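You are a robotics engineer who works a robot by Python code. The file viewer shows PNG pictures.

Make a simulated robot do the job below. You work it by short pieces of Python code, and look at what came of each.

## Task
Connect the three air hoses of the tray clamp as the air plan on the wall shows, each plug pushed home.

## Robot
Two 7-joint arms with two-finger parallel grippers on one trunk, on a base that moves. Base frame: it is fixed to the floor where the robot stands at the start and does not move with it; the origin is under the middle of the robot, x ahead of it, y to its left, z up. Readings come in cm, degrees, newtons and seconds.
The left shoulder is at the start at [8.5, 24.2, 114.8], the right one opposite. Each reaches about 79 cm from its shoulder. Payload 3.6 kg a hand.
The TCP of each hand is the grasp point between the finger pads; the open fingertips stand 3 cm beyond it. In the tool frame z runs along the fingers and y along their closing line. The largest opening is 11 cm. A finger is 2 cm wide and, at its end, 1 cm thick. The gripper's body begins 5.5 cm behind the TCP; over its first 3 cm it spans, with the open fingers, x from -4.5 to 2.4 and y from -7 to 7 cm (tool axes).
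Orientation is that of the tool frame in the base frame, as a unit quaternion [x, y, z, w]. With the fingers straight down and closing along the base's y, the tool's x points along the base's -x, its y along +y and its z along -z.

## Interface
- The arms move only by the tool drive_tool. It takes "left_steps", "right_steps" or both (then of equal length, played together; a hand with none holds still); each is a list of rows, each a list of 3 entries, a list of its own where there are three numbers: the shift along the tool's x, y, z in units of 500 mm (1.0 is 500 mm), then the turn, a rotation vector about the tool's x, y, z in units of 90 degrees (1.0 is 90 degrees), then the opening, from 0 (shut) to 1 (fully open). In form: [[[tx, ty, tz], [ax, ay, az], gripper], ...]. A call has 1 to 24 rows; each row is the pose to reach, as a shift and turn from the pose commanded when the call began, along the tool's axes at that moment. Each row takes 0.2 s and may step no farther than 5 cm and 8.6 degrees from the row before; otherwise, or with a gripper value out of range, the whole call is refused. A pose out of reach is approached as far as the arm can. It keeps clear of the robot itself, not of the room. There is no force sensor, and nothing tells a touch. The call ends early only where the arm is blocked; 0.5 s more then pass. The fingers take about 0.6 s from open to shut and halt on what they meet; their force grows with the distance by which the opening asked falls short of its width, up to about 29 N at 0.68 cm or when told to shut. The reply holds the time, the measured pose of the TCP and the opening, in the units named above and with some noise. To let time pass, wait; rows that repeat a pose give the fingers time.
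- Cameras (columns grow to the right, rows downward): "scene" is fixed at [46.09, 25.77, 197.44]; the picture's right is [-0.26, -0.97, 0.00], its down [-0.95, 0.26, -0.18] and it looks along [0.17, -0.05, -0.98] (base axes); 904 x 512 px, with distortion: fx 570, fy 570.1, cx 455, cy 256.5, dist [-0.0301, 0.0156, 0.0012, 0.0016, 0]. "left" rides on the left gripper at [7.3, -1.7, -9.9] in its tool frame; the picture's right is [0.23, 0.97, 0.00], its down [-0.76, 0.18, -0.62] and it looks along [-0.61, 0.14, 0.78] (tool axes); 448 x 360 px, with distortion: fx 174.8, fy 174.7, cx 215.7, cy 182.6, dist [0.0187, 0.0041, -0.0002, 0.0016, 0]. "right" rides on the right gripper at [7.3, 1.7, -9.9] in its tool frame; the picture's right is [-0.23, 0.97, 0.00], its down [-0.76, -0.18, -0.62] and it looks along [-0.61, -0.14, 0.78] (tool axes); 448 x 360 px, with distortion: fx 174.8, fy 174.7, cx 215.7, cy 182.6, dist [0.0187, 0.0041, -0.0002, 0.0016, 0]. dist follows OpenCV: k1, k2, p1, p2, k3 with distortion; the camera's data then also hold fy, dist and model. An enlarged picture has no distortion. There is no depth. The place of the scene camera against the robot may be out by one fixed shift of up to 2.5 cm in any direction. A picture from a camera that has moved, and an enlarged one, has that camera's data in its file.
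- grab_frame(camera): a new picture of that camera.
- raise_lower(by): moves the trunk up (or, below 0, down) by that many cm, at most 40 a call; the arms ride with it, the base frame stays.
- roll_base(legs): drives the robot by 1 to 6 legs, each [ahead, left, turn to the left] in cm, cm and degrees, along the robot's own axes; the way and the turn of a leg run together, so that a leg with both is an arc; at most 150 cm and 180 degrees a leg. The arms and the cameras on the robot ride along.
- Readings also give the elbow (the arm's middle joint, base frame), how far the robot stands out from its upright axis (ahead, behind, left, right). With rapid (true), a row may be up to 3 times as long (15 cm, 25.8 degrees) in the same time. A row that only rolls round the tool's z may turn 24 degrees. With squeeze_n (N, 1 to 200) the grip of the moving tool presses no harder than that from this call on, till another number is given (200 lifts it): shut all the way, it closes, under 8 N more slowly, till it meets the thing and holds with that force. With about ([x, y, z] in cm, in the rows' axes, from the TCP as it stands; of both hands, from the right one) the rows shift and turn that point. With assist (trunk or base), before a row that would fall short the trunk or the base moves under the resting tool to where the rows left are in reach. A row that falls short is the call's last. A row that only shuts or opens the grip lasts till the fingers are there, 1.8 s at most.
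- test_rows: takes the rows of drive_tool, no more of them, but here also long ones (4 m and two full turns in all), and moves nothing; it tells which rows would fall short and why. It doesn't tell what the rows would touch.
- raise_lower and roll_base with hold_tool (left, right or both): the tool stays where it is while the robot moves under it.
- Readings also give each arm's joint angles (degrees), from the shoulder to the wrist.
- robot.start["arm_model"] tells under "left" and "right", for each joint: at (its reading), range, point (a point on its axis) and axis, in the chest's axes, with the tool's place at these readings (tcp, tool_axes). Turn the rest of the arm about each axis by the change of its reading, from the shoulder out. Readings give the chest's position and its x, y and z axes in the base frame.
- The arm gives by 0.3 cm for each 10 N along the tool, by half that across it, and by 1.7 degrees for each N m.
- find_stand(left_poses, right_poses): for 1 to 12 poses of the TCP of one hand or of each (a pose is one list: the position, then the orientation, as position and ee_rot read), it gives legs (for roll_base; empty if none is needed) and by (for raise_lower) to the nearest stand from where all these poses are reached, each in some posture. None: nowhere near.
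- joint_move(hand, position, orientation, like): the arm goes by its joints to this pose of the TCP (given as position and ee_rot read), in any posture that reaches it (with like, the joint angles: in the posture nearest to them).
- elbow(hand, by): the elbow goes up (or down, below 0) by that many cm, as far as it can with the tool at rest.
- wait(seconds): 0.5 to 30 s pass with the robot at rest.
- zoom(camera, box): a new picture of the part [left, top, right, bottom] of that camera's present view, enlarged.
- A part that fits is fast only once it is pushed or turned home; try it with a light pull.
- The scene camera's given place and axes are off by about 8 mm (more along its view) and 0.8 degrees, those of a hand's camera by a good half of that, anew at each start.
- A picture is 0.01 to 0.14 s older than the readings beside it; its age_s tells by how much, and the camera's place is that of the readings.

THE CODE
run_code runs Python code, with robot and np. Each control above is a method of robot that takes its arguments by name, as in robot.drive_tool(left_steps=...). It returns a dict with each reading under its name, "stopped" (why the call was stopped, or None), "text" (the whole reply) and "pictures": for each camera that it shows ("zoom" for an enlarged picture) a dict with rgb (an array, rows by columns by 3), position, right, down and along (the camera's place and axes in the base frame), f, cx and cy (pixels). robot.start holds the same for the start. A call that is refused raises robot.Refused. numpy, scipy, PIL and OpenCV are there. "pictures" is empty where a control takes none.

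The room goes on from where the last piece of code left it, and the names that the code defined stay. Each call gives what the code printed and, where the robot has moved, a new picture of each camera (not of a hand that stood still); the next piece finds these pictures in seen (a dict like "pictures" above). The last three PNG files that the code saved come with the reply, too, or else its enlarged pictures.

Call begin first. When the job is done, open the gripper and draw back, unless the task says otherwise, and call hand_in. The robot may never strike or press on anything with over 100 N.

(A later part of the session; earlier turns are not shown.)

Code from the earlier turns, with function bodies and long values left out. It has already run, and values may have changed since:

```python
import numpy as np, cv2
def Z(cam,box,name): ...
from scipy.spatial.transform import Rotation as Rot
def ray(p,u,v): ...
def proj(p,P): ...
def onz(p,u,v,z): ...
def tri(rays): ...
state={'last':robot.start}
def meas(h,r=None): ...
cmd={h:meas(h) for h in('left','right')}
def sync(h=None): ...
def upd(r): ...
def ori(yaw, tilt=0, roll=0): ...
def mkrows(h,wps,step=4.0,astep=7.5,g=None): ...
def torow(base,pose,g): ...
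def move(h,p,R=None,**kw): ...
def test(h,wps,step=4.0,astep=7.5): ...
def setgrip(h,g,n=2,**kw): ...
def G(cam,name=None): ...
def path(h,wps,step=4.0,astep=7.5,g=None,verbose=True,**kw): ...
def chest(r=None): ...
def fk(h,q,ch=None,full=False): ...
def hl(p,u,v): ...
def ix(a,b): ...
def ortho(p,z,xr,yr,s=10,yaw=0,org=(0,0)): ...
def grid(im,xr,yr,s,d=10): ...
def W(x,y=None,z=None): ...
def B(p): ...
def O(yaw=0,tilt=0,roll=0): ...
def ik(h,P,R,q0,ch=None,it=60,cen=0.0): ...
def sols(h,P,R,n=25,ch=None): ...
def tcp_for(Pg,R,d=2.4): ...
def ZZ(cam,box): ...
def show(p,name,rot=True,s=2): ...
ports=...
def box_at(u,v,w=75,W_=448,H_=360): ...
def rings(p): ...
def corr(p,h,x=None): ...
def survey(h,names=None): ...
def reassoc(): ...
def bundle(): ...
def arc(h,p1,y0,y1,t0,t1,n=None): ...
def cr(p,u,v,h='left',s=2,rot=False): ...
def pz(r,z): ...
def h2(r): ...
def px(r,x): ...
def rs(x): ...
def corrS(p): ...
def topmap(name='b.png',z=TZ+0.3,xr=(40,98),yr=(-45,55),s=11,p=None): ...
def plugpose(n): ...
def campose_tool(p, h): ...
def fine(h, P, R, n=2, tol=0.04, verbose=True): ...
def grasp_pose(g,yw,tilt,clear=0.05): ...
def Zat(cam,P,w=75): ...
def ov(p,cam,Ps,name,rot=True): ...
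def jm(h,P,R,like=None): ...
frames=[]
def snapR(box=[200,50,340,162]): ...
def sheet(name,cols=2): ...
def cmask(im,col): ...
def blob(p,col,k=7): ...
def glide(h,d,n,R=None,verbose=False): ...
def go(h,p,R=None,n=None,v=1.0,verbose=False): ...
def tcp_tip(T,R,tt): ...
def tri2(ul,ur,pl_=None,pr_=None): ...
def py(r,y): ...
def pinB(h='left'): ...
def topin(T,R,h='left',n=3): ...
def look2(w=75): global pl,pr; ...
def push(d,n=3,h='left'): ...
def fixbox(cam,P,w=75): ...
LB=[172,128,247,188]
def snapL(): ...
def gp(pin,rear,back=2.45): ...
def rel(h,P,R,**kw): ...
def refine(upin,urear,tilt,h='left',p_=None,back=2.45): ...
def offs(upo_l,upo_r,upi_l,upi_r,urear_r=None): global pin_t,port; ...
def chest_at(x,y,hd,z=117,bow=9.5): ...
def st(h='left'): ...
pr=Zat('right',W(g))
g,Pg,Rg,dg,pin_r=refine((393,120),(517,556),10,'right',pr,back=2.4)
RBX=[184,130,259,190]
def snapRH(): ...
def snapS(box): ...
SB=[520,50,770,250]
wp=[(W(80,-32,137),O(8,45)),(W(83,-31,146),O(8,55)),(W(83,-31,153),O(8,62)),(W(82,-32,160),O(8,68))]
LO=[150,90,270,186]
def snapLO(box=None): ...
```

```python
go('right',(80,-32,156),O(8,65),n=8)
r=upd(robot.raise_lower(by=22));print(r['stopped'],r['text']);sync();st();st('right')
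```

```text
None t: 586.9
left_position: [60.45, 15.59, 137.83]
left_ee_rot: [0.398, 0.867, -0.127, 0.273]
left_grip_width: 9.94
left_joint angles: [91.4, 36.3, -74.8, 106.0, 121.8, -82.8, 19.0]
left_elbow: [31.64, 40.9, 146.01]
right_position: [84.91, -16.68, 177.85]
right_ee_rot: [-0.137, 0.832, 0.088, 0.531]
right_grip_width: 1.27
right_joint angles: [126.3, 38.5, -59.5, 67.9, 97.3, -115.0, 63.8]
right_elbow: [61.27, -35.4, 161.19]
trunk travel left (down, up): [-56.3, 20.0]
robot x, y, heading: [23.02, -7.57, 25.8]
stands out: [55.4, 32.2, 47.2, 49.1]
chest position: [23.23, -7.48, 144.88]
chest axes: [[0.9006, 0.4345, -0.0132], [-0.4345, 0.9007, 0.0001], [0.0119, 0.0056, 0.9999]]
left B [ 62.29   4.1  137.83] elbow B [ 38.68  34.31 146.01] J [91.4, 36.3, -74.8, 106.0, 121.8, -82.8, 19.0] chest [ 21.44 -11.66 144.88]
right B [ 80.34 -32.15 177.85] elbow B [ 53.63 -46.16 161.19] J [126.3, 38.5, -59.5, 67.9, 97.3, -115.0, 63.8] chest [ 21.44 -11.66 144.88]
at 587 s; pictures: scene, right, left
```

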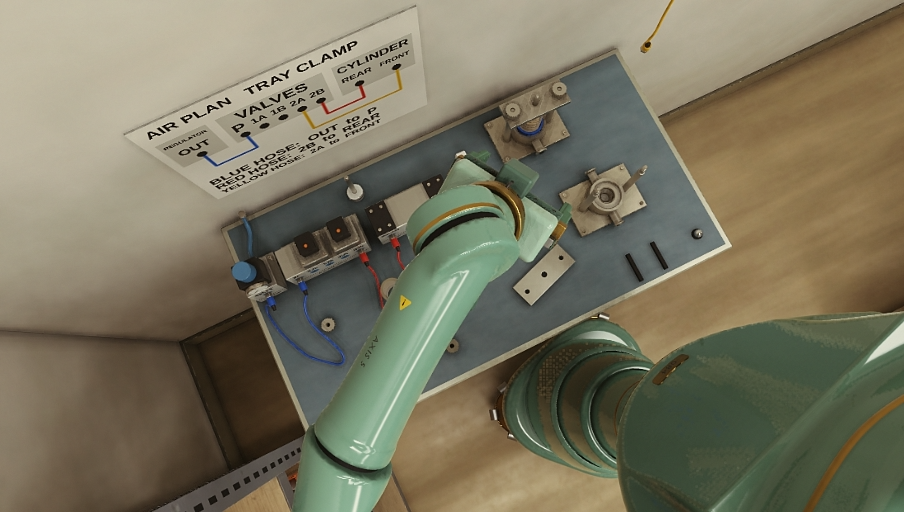

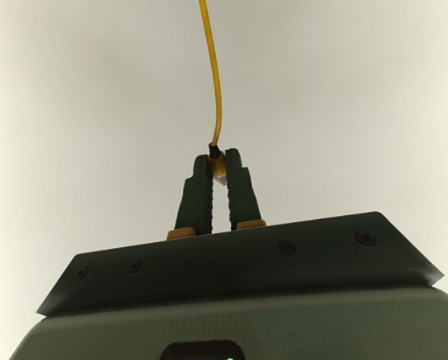

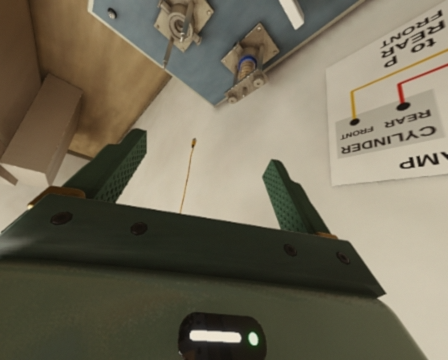

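```python
def simpath(h,wps,q=None):
    q=np.array(q if q is not None else state['last'][h+'_joint angles'],float)
    for P,R in wps:
        q,e,m,el=ik(h,P,R,q,cen=0.1,it=30);print(B(P).round(0),q.round(0),round(e,3),round(m),el.round(0))
    return q
for hd in(-35,-10):
    print(hd)
    wp=[(W(58,8,128),O(-90,15)),(W(58,8,124),O(-140,10)),(W(58,6,122),O(hd-180,0)),(W(60,4,120),O(hd-180,-40)),(W(62,0,118),O(hd-180,-80)),(W(67,-4,117),O(hd-180,-80))]
    simpath('left',wp);print(test('left',wp))
print(test('right',[(W(70,-7,178),O(25,65))]))
```

```text
-35
[ 58.   8. 128.] [  87.   36.  -82.  106.  128. -101.   -4.] 0.0 36 [ 39.  35. 143.]
[ 58.   8. 124.] [  84.   29.  -85.   99.  131. -112.  -49.] 0.0 33 [ 41.  32. 142.]
[ 58.   6. 122.] [  77.   25.  -81.  104.  119. -118. -113.] 0.0 40 [ 42.  30. 139.]
[ 60.   4. 120.] [  52.   37.  -66.  121.   69.  -79. -132.] 0.0 23 [ 33.  34. 129.]
[ 62.  -0. 118.] [  29.   36.  -63.  113.    1.  -22. -128.] 0.0 31 [ 26.  31. 122.]
[ 67.  -4. 117.] [  38.   26.  -71.  101.   -8.  -22. -116.] 0.0 43 [ 32.  28. 122.]
every row is in reach
-10
[ 58.   8. 128.] [  87.   36.  -82.  106.  128. -101.   -4.] 0.0 36 [ 39.  35. 143.]
[ 58.   8. 124.] [  84.   29.  -85.   99.  131. -112.  -49.] 0.0 33 [ 41.  32. 142.]
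[ 58.   6. 122.] [  80.   26.  -85.  104.  119. -114.  -90.] 0.0 40 [ 42.  30. 140.]
[ 60.   4. 120.] [ 62.  33. -80. 124.  59. -95. -88.] 0.0 20 [ 37.  33. 132.]
[ 62.  -0. 118.] [ 41.  30. -85. 116. -16. -70. -77.] 0.0 28 [ 32.  29. 123.]
[ 67.  -4. 117.] [ 42.  19. -83. 103. -16. -66. -79.] 0.0 41 [ 35.  25. 122.]
every row is in reach
every row is in reach
at 588 s; pictures: scene
```

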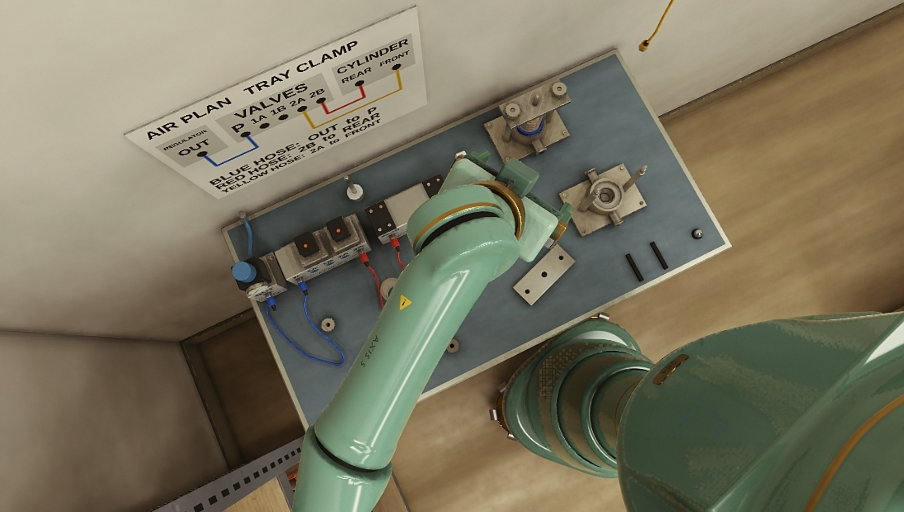

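```python
RC=O(-190,-80)
wp=[(W(58,8,128),O(-90,15)),(W(58,8,124),O(-140,10)),(W(58,6,122),O(-190,0)),(W(60,4,120),O(-190,-40)),(W(62,0,118),RC)]
path('left',wp,step=3,g=0.7);st()
go('right',(73,-3,178),O(25,65),n=16);st('right')
upd(robot.wait(seconds=20))
show(G('left'),'a.png')
```

```text
left at [ 60.8   11.44 118.16] err [-0.12 -0.07  0.16] rot err [-0.12 -0.02 -0.2 ] w 7.72 J [33.8, 29.0, -76.9, 116.9, -17.8, -65.6, -85.1]
left B [ 61.87  -0.05 118.16] elbow B [ 28.97  28.59 121.57] J [33.8, 29.0, -76.9, 116.9, -17.8, -65.6, -85.1] chest [ 21.19 -11.83 144.83]
right B [ 72.92  -2.71 177.87] elbow B [ 52.95 -29.39 165.05] J [128.3, 7.2, -61.4, 58.2, 95.1, -107.6, 72.7] chest [ 21.3  -11.66 144.97]
at 619 s; pictures: scene, right, left, a.png
```

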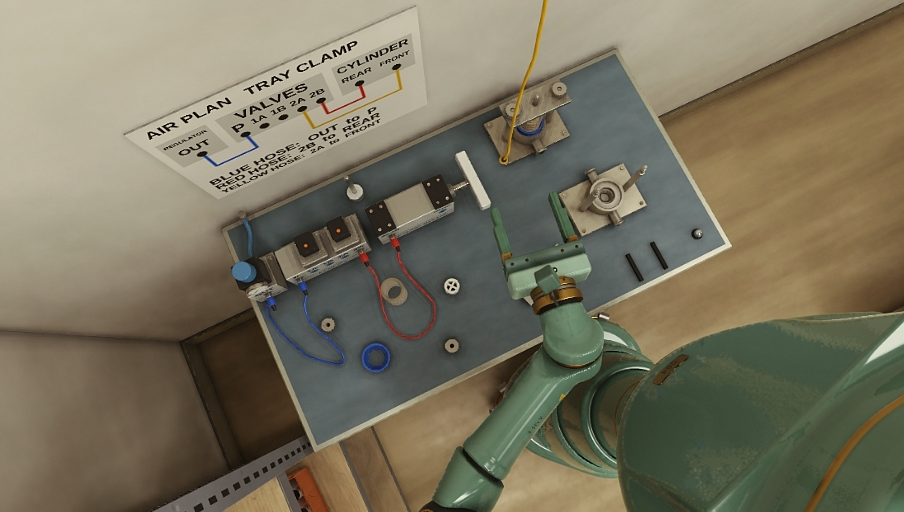

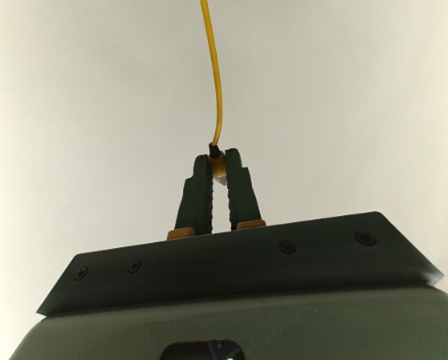

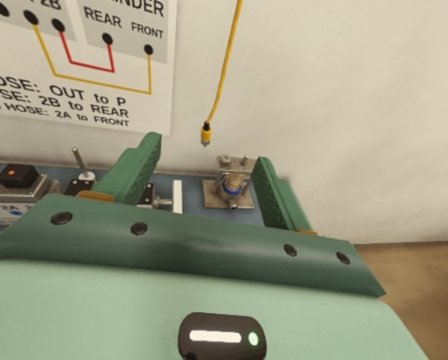

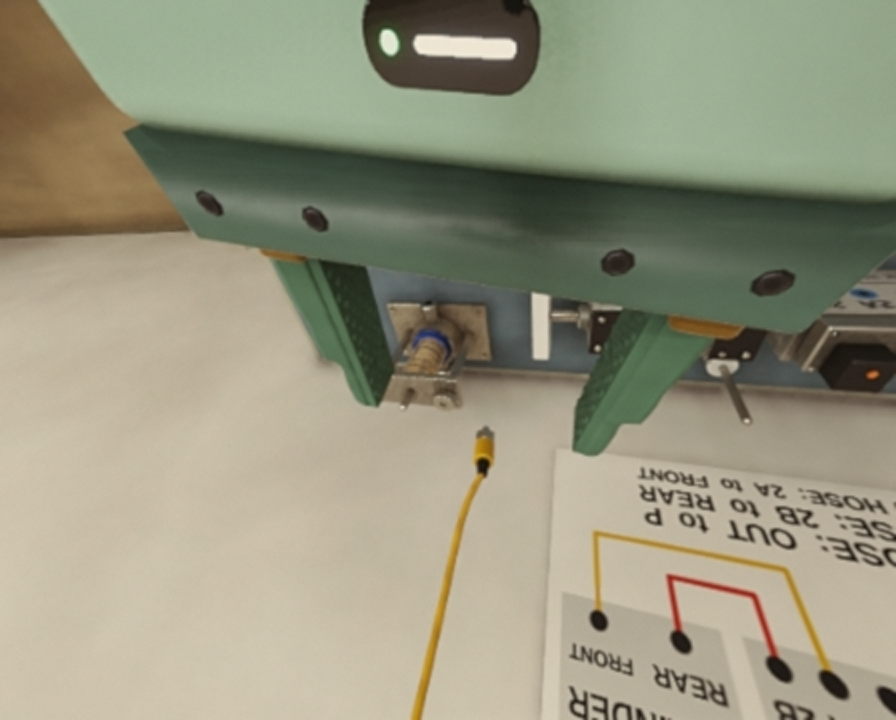

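```python
def locate(P0,n=3):
    out=[]
    for i in range(n):
        a_=Zat('left',P0);ba=blob(a_,'yellow',23);s_=Zat('scene',P0,150);bs=blob(s_,'yellow',11)
        if ba and bs:
            bs=min(bs,key=lambda b:np.linalg.norm(b[0]-proj(corrS(s_),P0)[0]))
            P,e=tri([ray(corr(a_,'left'),*ba[0][0]),ray(corrS(s_),*bs[0])]);out.append(P);print(B(P),e,ba[0],bs)
    return out,a_,s_
o,pl,ps=locate(W(73,-1,115.5));show(pl,'a.png',False);show(ps,'b.png',False,1)
```

```text
[ 76.28  -3.51 112.17] [1.07 1.07] (array([242.97, 235.09]), np.int32(3231)) (array([506.98, 133.67]), np.int32(4322))
[ 76.28  -3.51 112.17] [1.07 1.07] (array([243.  , 235.12]), np.int32(3229)) (array([507.01, 133.59]), np.int32(4321))
[ 76.28  -3.51 112.17] [1.07 1.07] (array([242.96, 235.17]), np.int32(3239)) (array([507.01, 133.6 ]), np.int32(4316))
at 619 s; pictures: a.png, b.png
```

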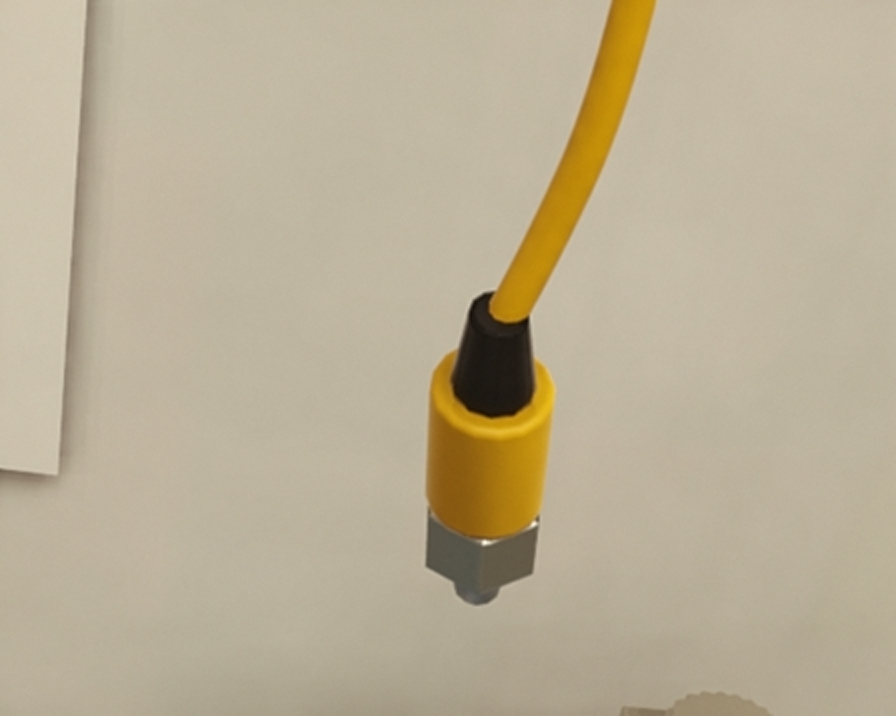

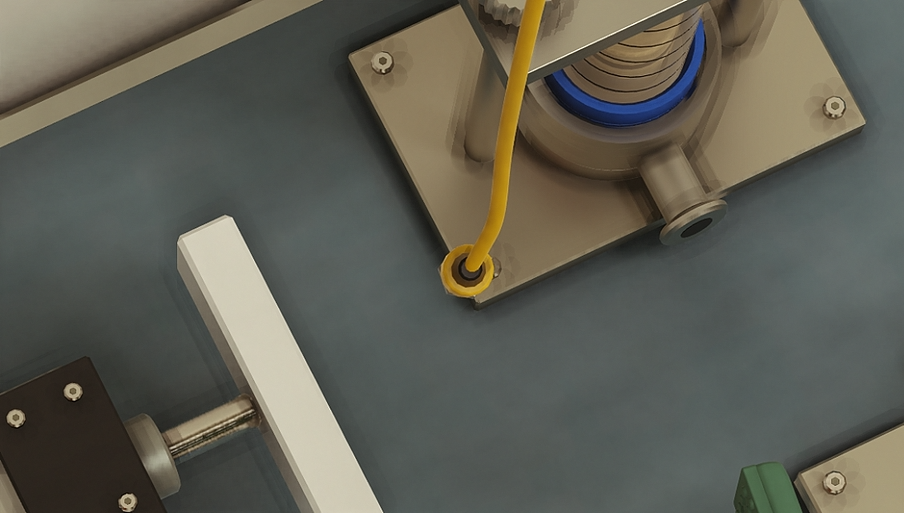

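```python
rear,e=tri([cr(pl,500,312),cr(ps,470,270,'scene',s=1)]);pin,e2=tri([cr(pl,477,585),cr(ps,462,273,'scene',s=1)])
print(B(rear),e,B(pin),e2,np.linalg.norm(pin-rear),B(pin-rear)/np.linalg.norm(pin-rear))
pl0=pl
# second view from the side, for the tilt
wp=[(W(64,5,114),O(-215,-85))];print(test('left',wp))
path('left',wp,step=2);st();upd(robot.wait(seconds=1))
pl=Zat('left',(rear+pin)/2);show(pl,'a.png',False)
```

```text
[ 72.15  -1.14 116.54] [0.11 0.11] [ 73.3   -1.86 112.44] [0.09 0.09] 4.311293467551039 [ 0.27 -0.17 -0.95]
every row is in reach
left at [ 61.9   16.85 114.17] err [-0.06  0.05  0.17] rot err [-0.06  0.07  0.11] w 7.72 J [23.3, 35.5, -56.0, 100.3, -79.4, -0.5, -61.9]
left B [ 63.95   5.06 114.17] elbow B [ 24.16  30.92 120.93] J [23.3, 35.5, -56.0, 100.3, -79.4, -0.5, -61.9] chest [ 21.37 -11.75 144.94]
at 622 s; pictures: scene, left, a.png
```

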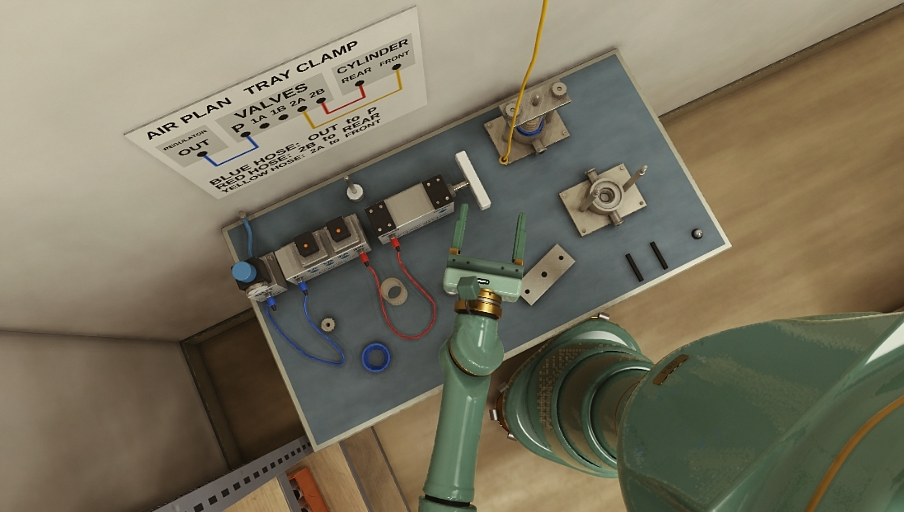

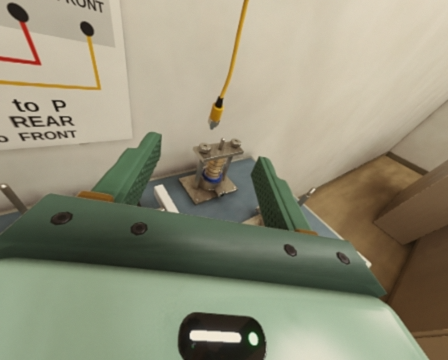

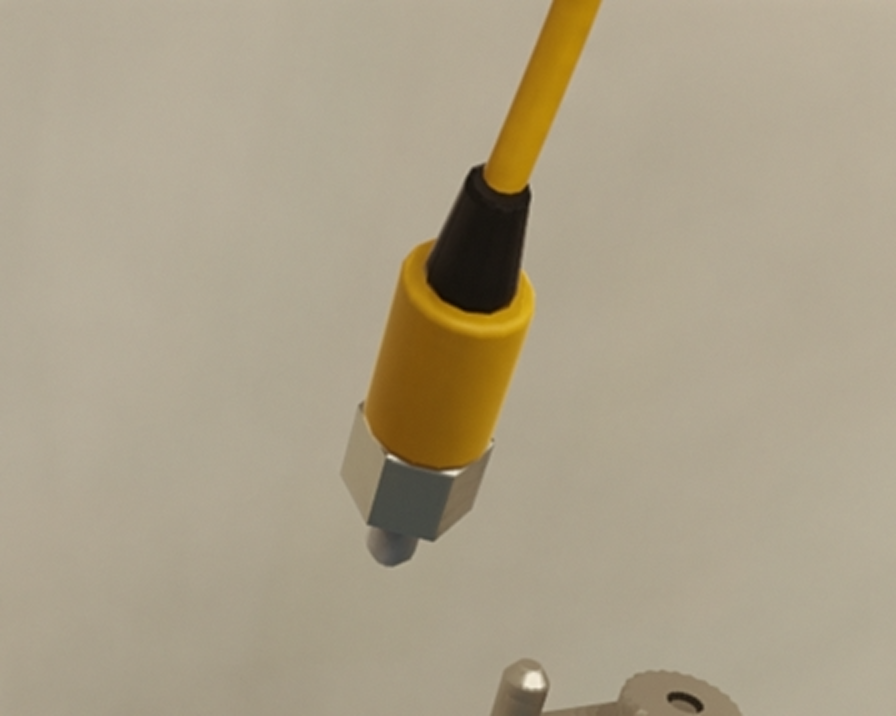

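```python
rear,e=tri([cr(pl0,500,312),cr(ps,470,270,'scene',s=1),cr(pl,501,185)]);pin,e2=tri([cr(pl0,477,585),cr(ps,462,273,'scene',s=1),cr(pl,392,541)])
print(B(rear),e,B(pin),e2,np.linalg.norm(pin-rear))
def airgrasp(pin,rear,hd=-8,t=13,d=2.4):
    a_=(pin-rear)/np.linalg.norm(pin-rear);n=W(np.cos(np.radians(hd)),np.sin(np.radians(hd)),0);n=n-a_*(n@a_);n/=np.linalg.norm(n);t=np.radians(t)
    z=np.cos(t)*n+np.sin(t)*a_;x=-np.cos(t)*a_+np.sin(t)*n;R=Rot.from_matrix(np.c_[x,np.cross(z,x),z])
    gg=pin-a_*2.4;P=gg-z*d;return P,R,R.inv().apply(pin-P),gg
Pa,Ra,pin_t,gg=airgrasp(pin,rear);za=Ra.apply([0,0,1]);print(B(Pa),B(za),pin_t)
wp=[(W(62,2,115),O(-195,-85)),(Pa-7*za,Ra)];print(test('left',wp));simpath('left',wp+[(Pa,Ra)])
path('left',wp,step=1.5,astep=3,g=0.4);st()
```

```text
[ 72.23  -1.17 116.36] [0.17 0.1  0.09] [ 73.38  -1.88 112.28] [0.14 0.08 0.07] 4.299695316665391
[ 70.36  -1.17 114.4 ] [ 0.99 -0.13  0.06] [-2.34  0.    2.94]
every row is in reach
[ 62.   2. 115.] [ 31.  33. -77. 110. -38. -50. -75.] 0.0 34 [ 27.  30. 121.]
[ 63.  -0. 114.] [ 22.  22. -71.  99. -58. -53. -59.] 0.0 45 [ 26.  24. 117.]
[ 70.  -1. 114.] [ 30.  14. -69.  85. -57. -48. -57.] 0.0 37 [ 31.  21. 119.]
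left at [ 62.36  11.41 114.27] err [-0.02 -0.11  0.32] rot err [ 0.21 -0.14  0.16] w 4.43 J [20.2, 21.1, -67.8, 99.0, -59.1, -50.8, -61.3]
left B [ 63.39  -0.37 114.27] elbow B [ 25.2   23.41 117.02] J [20.2, 21.1, -67.8, 99.0, -59.1, -50.8, -61.3] chest [ 21.36 -11.74 144.94]
at 625 s; pictures: scene, left
```

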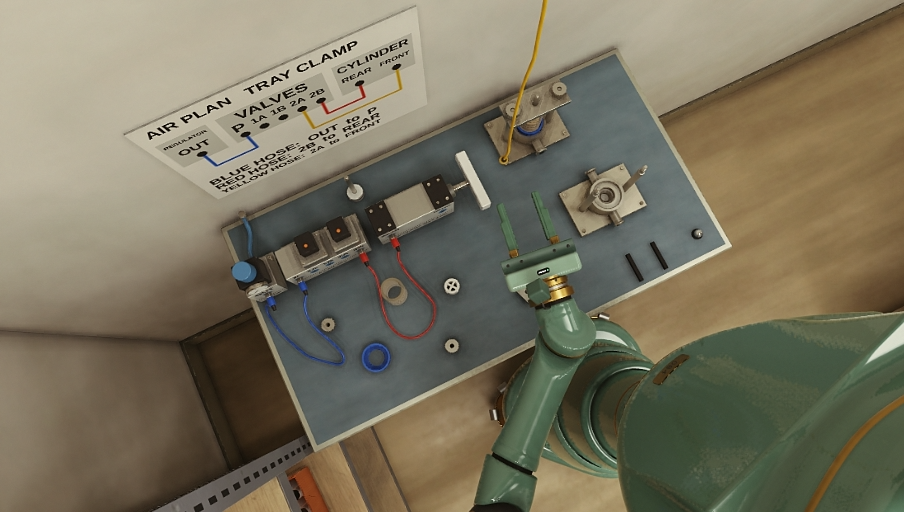

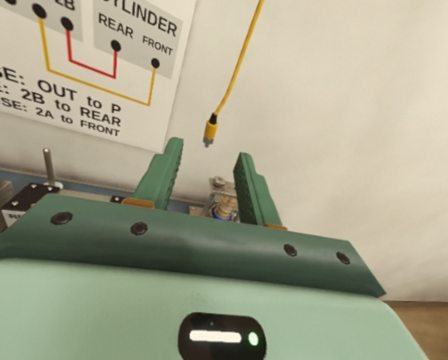

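```python
rel('left',Pa-3*za,Ra,step=1.2);rel('left',Pa,Ra,step=0.7);upd(robot.wait(seconds=1));st()
pl=ZZ('left',LB);pp,RR=meas('left')
ov(pl,'left',[pin,rear,pp+RR.apply(pin_t)],'a.png',False)
ps=Zat('scene',gg,150);show(ps,'b.png',False,1)
```

```text
left B [ 70.37  -1.07 114.34] elbow B [ 30.69  20.94 118.63] J [29.0, 14.1, -67.6, 85.0, -59.2, -45.5, -57.6] chest [ 21.38 -11.76 144.95]
at 628 s; pictures: scene, left, a.png, b.png
```

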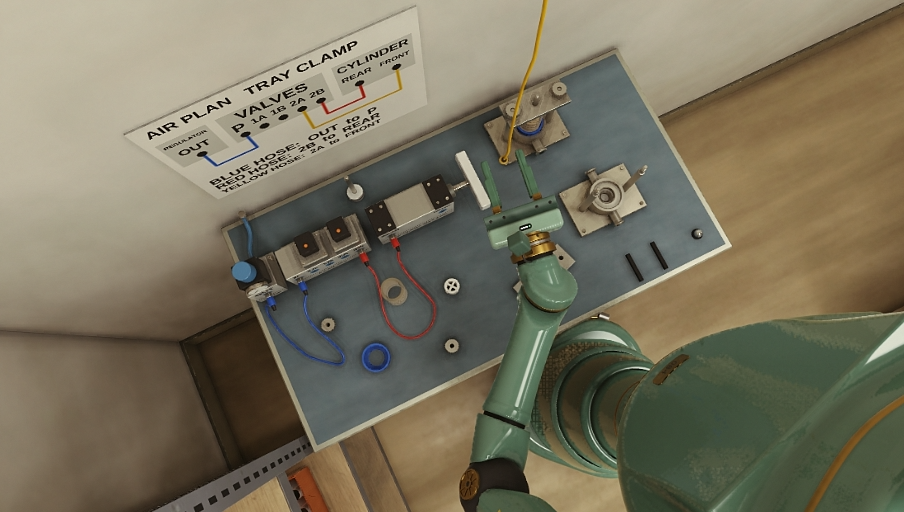

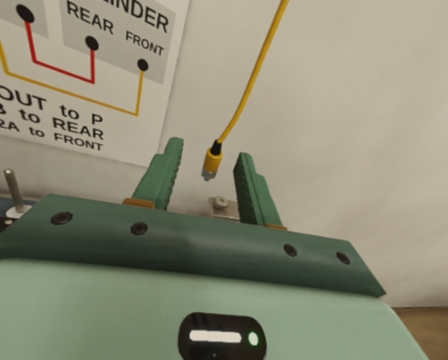

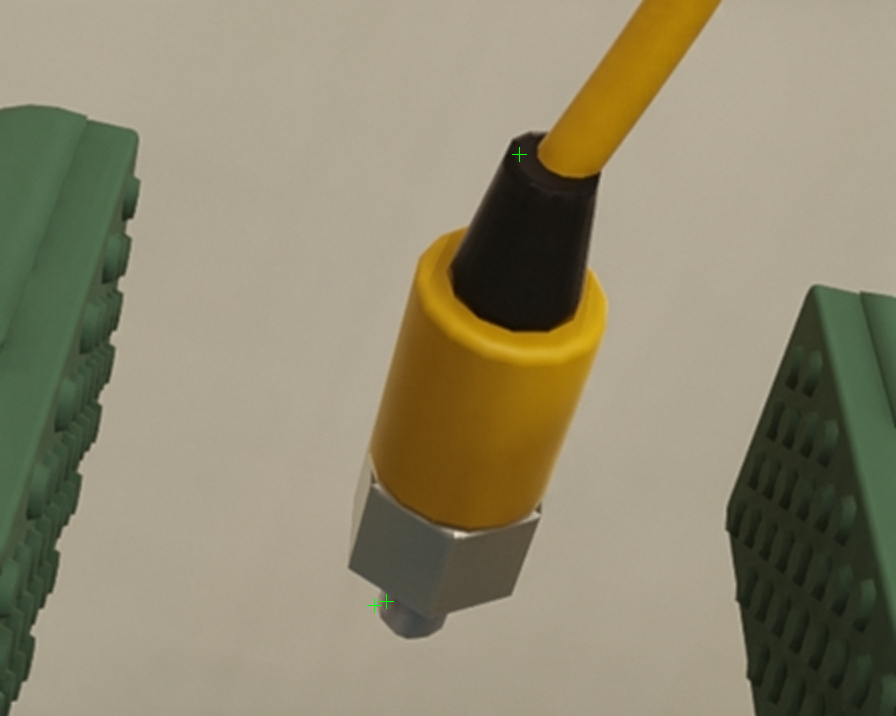

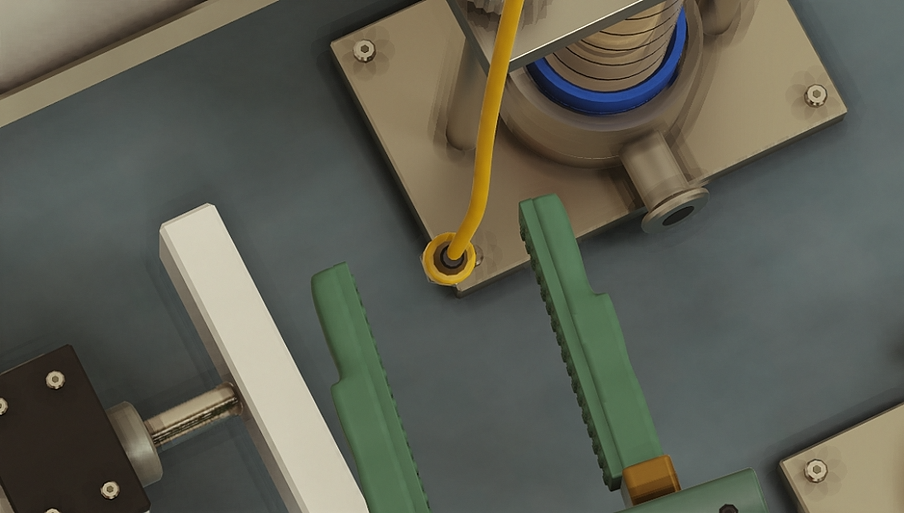

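```python
move('left',cmd['left'][0]+Ra.apply([0,0.22,0]),verbose=False)
for gv in (0.3,0.2,0.15): setgrip('left',gv,n=2)
setgrip('left',0.0,n=4);snapL()
go('right',(73,-9,168),O(20,60),v=1.0);snapL();st('right')
sheet('a.png')
```

```text
left width 3.34 None
left width 2.22 None
left width 1.63 None
left width 1.29 None
right B [ 72.99  -8.99 167.96] elbow B [ 56.51 -37.85 160.63] J [120.2, 24.0, -66.7, 87.6, 102.7, -115.6, 91.9] chest [ 21.37 -11.78 144.95]
at 635 s; pictures: scene, right, left, a.png
```

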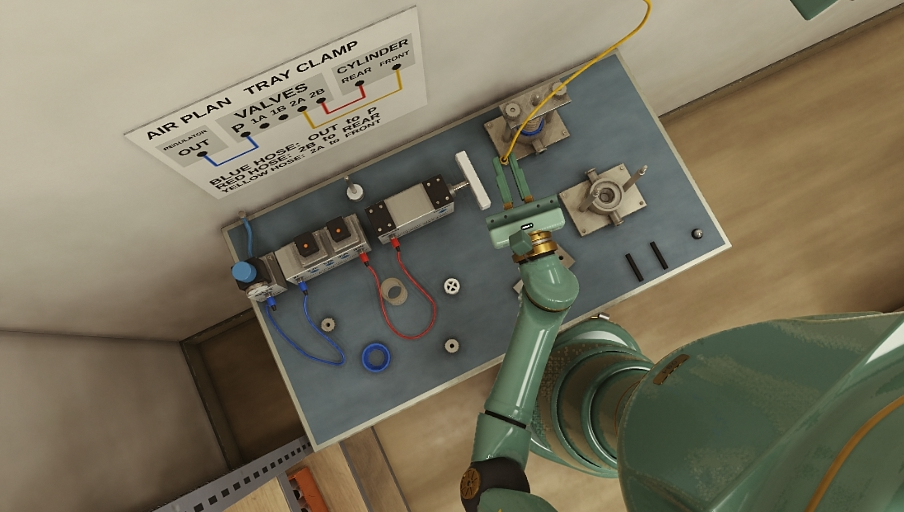

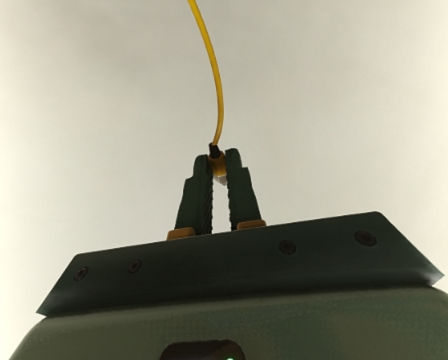

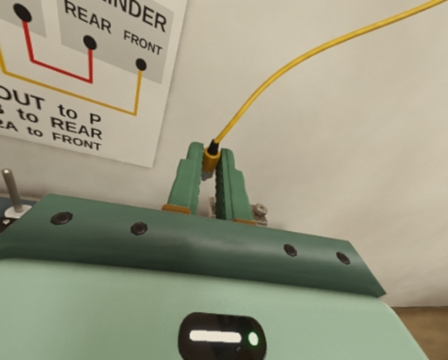

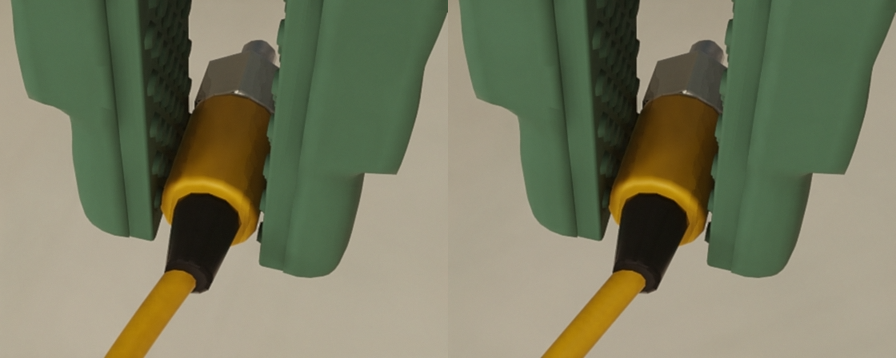

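```python
go('right',(73,-20,155),O(12,45),v=1.5)
wp=[(W(67,3,122),O(-190,-75)),(W(65,6,129),O(-190,-40)),(W(62,9,134),O(-190,0))];print(test('left',wp))
path('left',wp,step=1.5,astep=5);st();snapS([380,0,900,416])
go('right',(72,-20,142),O(8,22),v=1.5);st('right');snapS([380,0,900,416])
wp=arc('left',(62,12,136),-190,-30,0,15);print(test('left',wp))
path('left',wp,astep=5);st();snapS([380,0,900,416])
sheet('a.png')
```

```text
every row is in reach
left at [ 59.31  20.38 134.27] err [0.06 0.03 0.27] rot err [-0.23  0.11 -0.13] w 1.29 J [91.2, 24.1, -75.6, 92.2, 139.4, -131.8, -88.7]
left B [ 62.06   9.01 134.27] elbow B [ 43.05  29.85 146.29] J [91.2, 24.1, -75.6, 92.2, 139.4, -131.8, -88.7] chest [ 21.39 -11.77 144.95]
right B [ 71.78 -20.01 141.99] elbow B [ 56.75 -47.76 151.8 ] J [107.0, 44.7, -83.3, 106.6, 126.0, -118.6, 108.3] chest [ 21.34 -11.78 144.8 ]
every row is in reach
left at [ 58.49  23.29 136.14] err [-0.2  -0.01  0.14] rot err [-0.01 -0.16 -0.21] w 1.29 J [115.8, 36.6, -104.8, 103.6, 129.1, -85.2, 44.4]
left B [ 61.8   12.03 136.14] elbow B [ 36.44  34.25 155.43] J [115.8, 36.6, -104.8, 103.6, 129.1, -85.2, 44.4] chest [ 21.31 -11.78 144.8 ]
at 653 s; pictures: scene, right, left, a.png
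```

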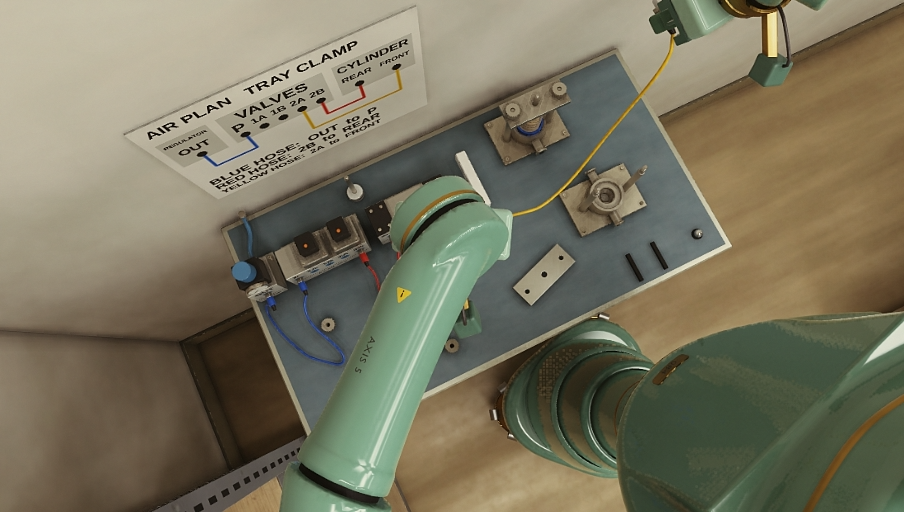

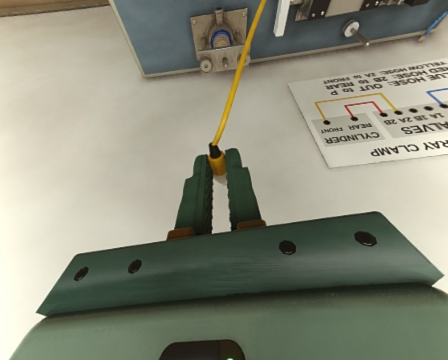

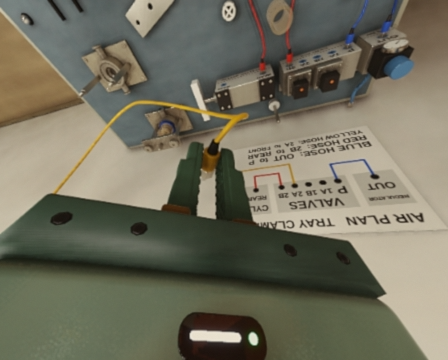

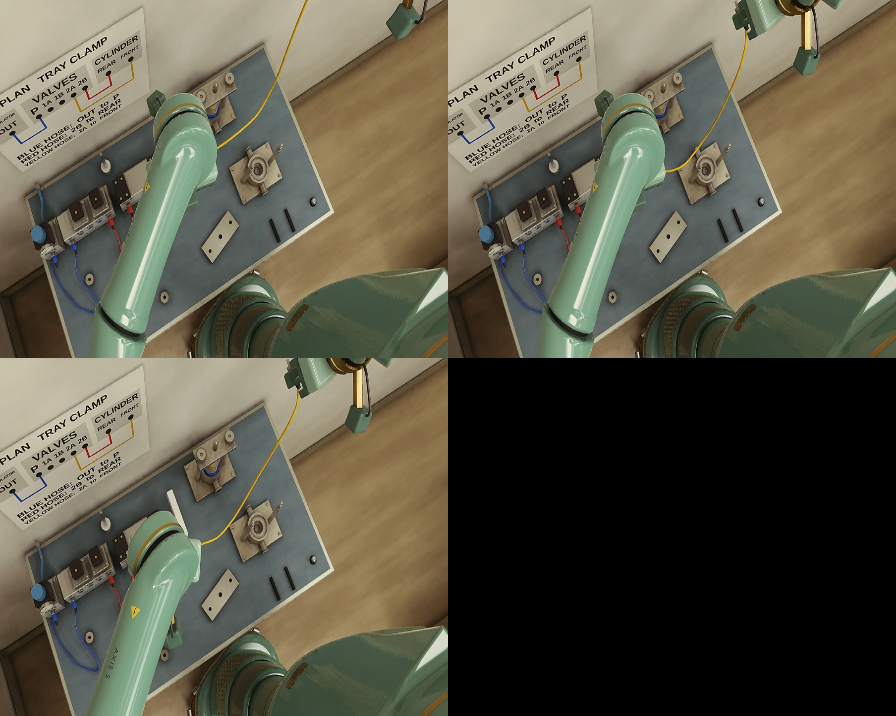

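```python
go('right',(69,-10,128),O(3,15),v=1.3);st('right')
go('left',(58,12,134),O(-20,25),v=1.3)
r=upd(robot.raise_lower(by=-20,hold_tool='both'));print(r['stopped']);sync();st();st('right')
wp=[(W(68,0,112),O(0,12)),(W(68,6,100),O(0,10)),(W(70.5,8,93),O(0,10)),(W(73.5,8,93),O(0,10))];print(test('right',wp))
```

```text
right B [ 68.71  -9.97 127.9 ] elbow B [ 60.55 -39.02 145.93] J [92.9, 28.6, -89.9, 102.6, 112.3, -109.1, 121.1] chest [ 21.33 -11.8  144.83]
None
left B [ 57.93  11.93 134.29] elbow B [ 31.83  35.23 143.35] J [143.2, 41.5, -97.8, 106.9, 147.7, -97.7, 61.9] chest [ 24.14 -10.88 125.12]
right B [ 68.86 -10.06 128.06] elbow B [ 60.08 -37.82 138.53] J [123.7, 26.3, -86.9, 95.3, 146.1, -125.6, 125.8] chest [ 24.14 -10.88 125.12]
every row is in reach
at 661 s; pictures: scene, right, left
```

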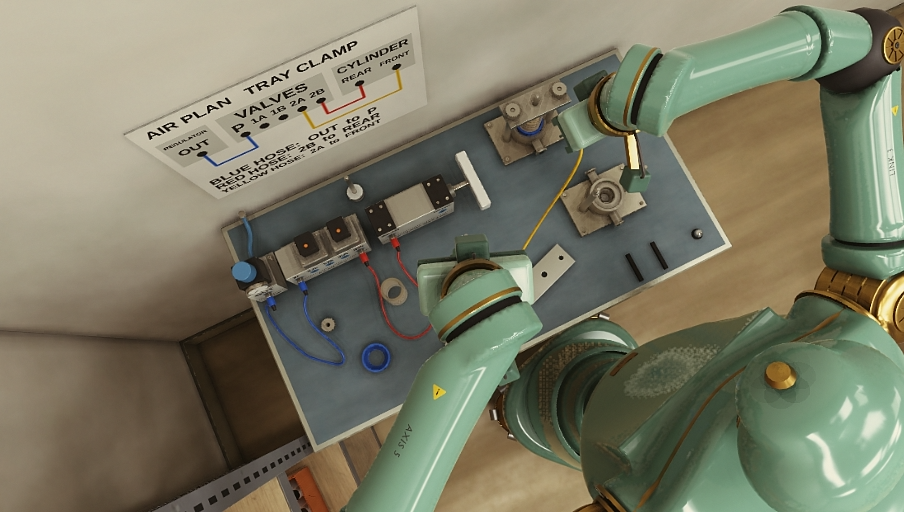

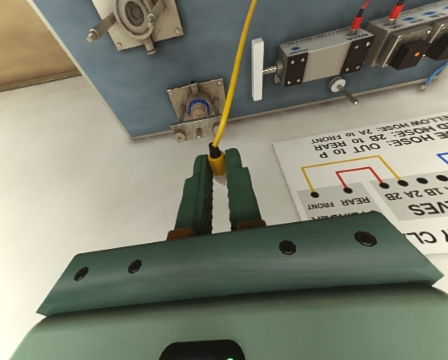

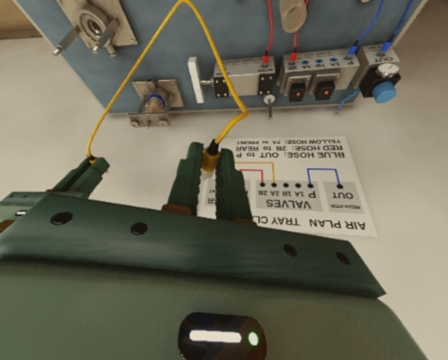

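```python
LO=[130,0,330,160]
go('left',(53,10,136),O(-15,15),v=1.2);st()
go('right',(69,-3,113),O(0,12),v=1.3);snapLO()
go('right',(69,3,103),O(0,10),v=1.0);snapLO()
go('right',(69.5,7,96),O(0,10),v=0.8);snapLO();st('right')
portF=B(ports['FRONT'])+[0,0.05,-0.1];Rin=O(0,9.5)
P=tcp_tip(portF+[-1.2,0,0],Rin,pin_r);rel('right',P,Rin,step=0.7);fine('right',P,Rin,n=2,tol=0.08);snapLO()
sheet('c.png')
pr=Zat('right',W(portF+[-1.5,0,0]));pp,RR=meas('right');ov(pr,'right',[pp+RR.apply(pin_r),W(portF)],'b.png')
pl=Zat('left',W(portF+[-1.5,0,0]));ov(pl,'left',[pp+RR.apply(pin_r),W(portF)],'a.png')
```

```text
left B [ 53.05  10.07 135.97] elbow B [ 32.26  33.43 145.08] J [144.9, 37.7, -92.1, 105.9, 163.9, -115.0, 80.1] chest [ 24.3  -10.8  125.05]
right B [69.46  7.06 95.91] elbow B [ 60.46 -21.16 118.65] J [84.4, -3.8, -93.4, 64.4, 100.9, -98.4, 115.8] chest [ 24.27 -10.89 125.  ]
fine err B [ 0.15 -0.02  0.08] [-0.1   0.04  0.12]
at 676 s; pictures: scene, right, left, c.png, b.png, a.png
```

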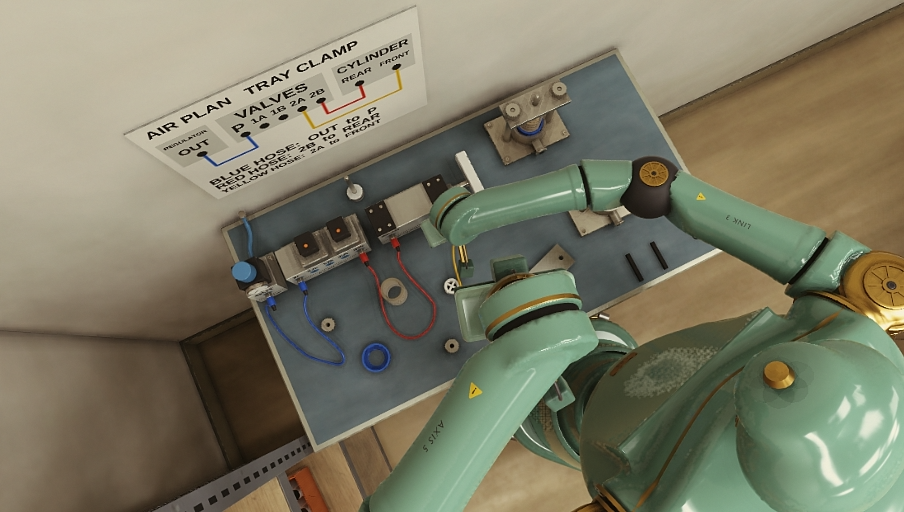

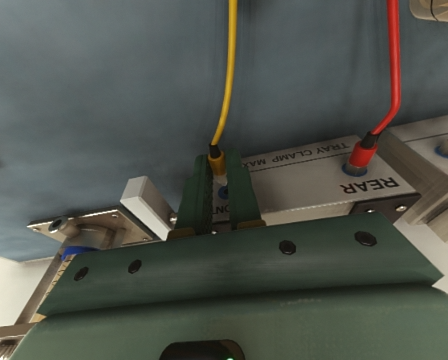

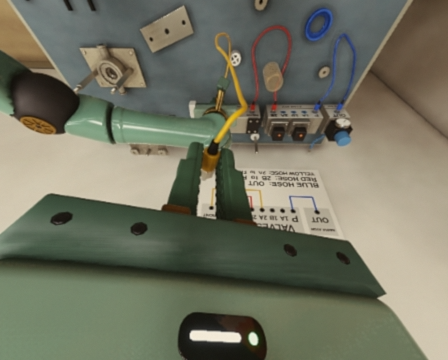

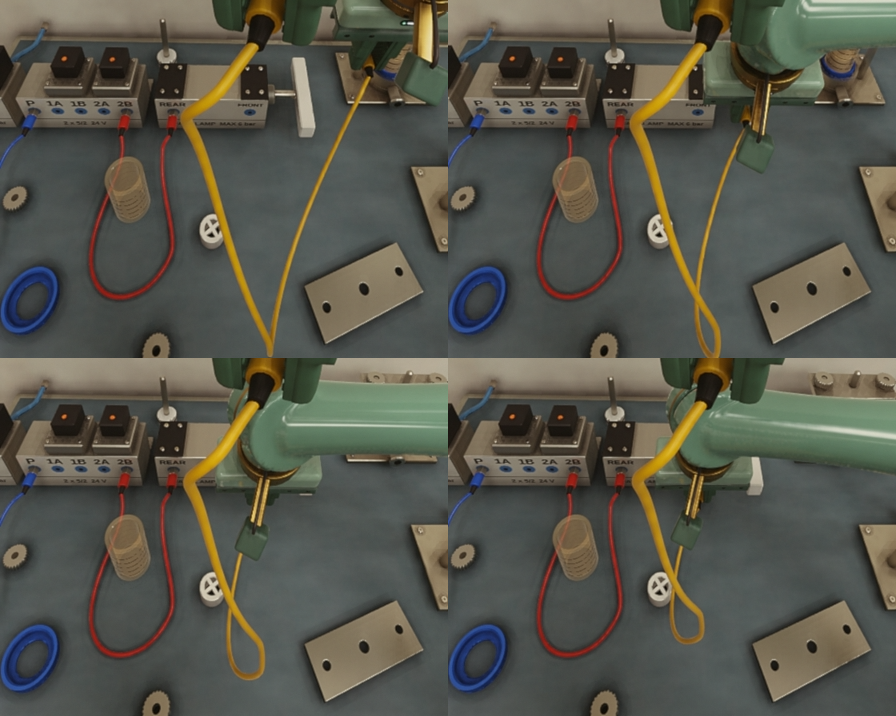

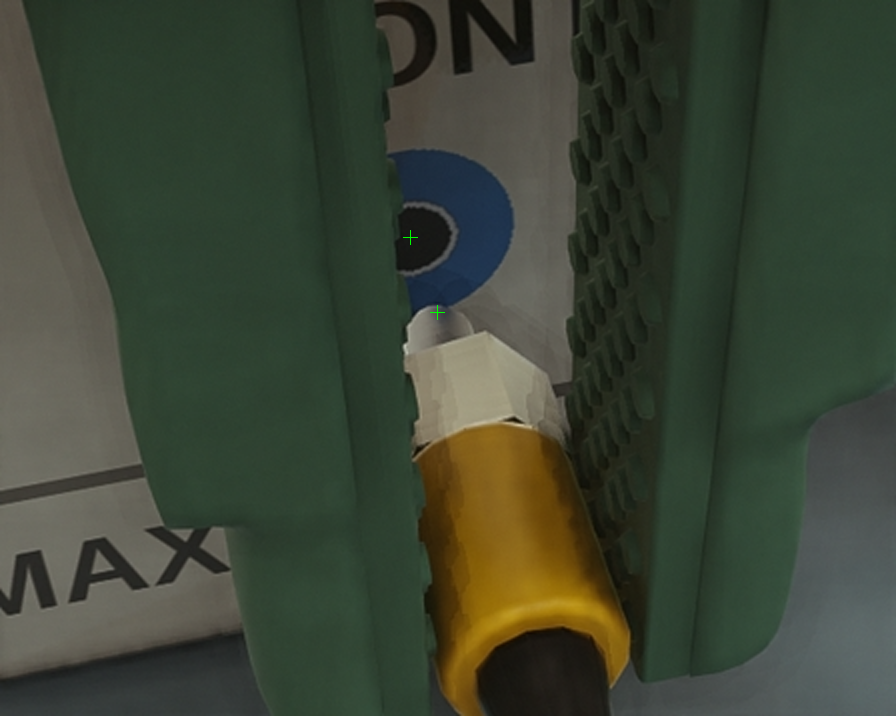

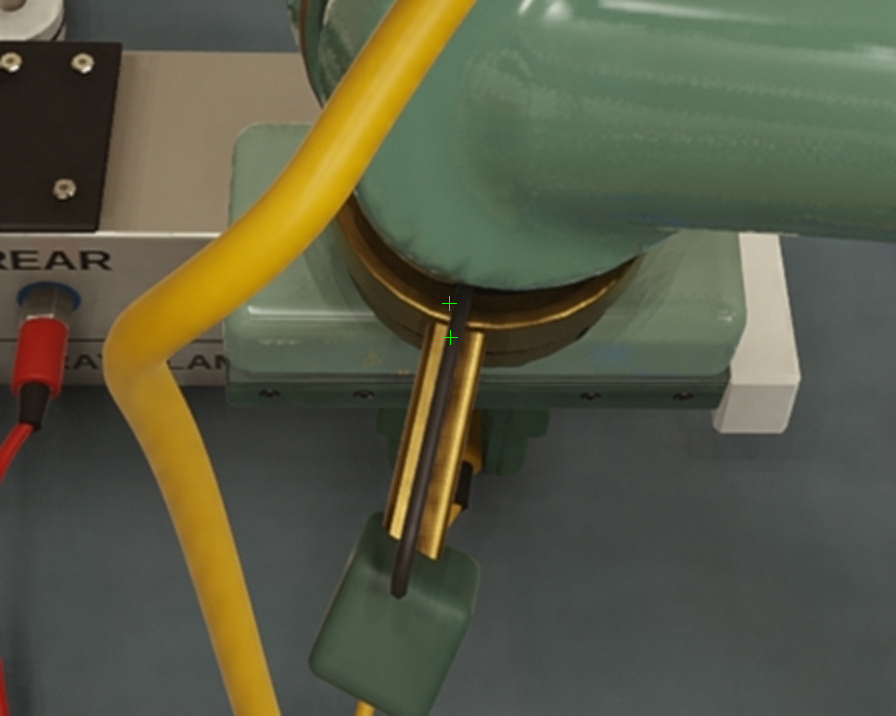

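```python
SB2=[300,200,580,424]
wp=[(W(51,10,128),O(-20,12)),(W(50,15,120),O(-30,12)),(W(51,22,113),O(-35,18)),(W(53,26,108),O(-40,28))];print(test('left',wp));simpath('left',wp)
for P,R in wp:
    go('left',B(P),R,v=1.0);st();snapS(SB2)
    if not state['ok']:break
sheet('c.png')
pp,RR=meas('right')
pl=Zat('left',W(portF+[-1.5,0,0]));ov(pl,'left',[pp+RR.apply(pin_r),W(portF)],'a.png')
```

```text
every row is in reach
[ 51.  10. 128.] [ 134.   42.  -88.  120.  156. -110.   81.] 0.0 8 [ 34.  36. 140.]
[ 50.  15. 120.] [ 120.   56.  -87.  131.  143. -106.   66.] 0.0 13 [ 31.  41. 133.]
[ 51.  22. 113.] [101.  72. -82. 132. 126. -97.  41.] 0.0 12 [ 24.  44. 126.]
[ 53.  26. 108.] [ 85.  80. -78. 126. 115. -76.  12.] 0.0 18 [ 20.  44. 124.]
left B [ 50.91  10.   127.98] elbow B [ 33.27  36.23 140.65] J [135.9, 42.5, -90.5, 120.5, 155.2, -107.9, 79.7] chest [ 24.26 -10.88 125.  ]
left B [ 50.06  15.01 119.89] elbow B [ 30.83  41.18 133.73] J [122.1, 56.0, -89.5, 131.2, 142.6, -104.3, 64.3] chest [ 24.26 -10.87 125.  ]
left B [ 51.08  22.06 112.94] elbow B [ 24.18  43.77 126.82] J [105.7, 71.9, -87.9, 132.0, 125.4, -94.2, 39.1] chest [ 24.27 -10.85 125.  ]
left B [ 53.04  25.98 107.81] elbow B [ 19.89  44.23 124.39] J [93.1, 79.9, -87.8, 126.3, 114.4, -73.2, 10.7] chest [ 24.27 -10.88 125.  ]
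at 685 s; pictures: scene, left, c.png, a.png
```

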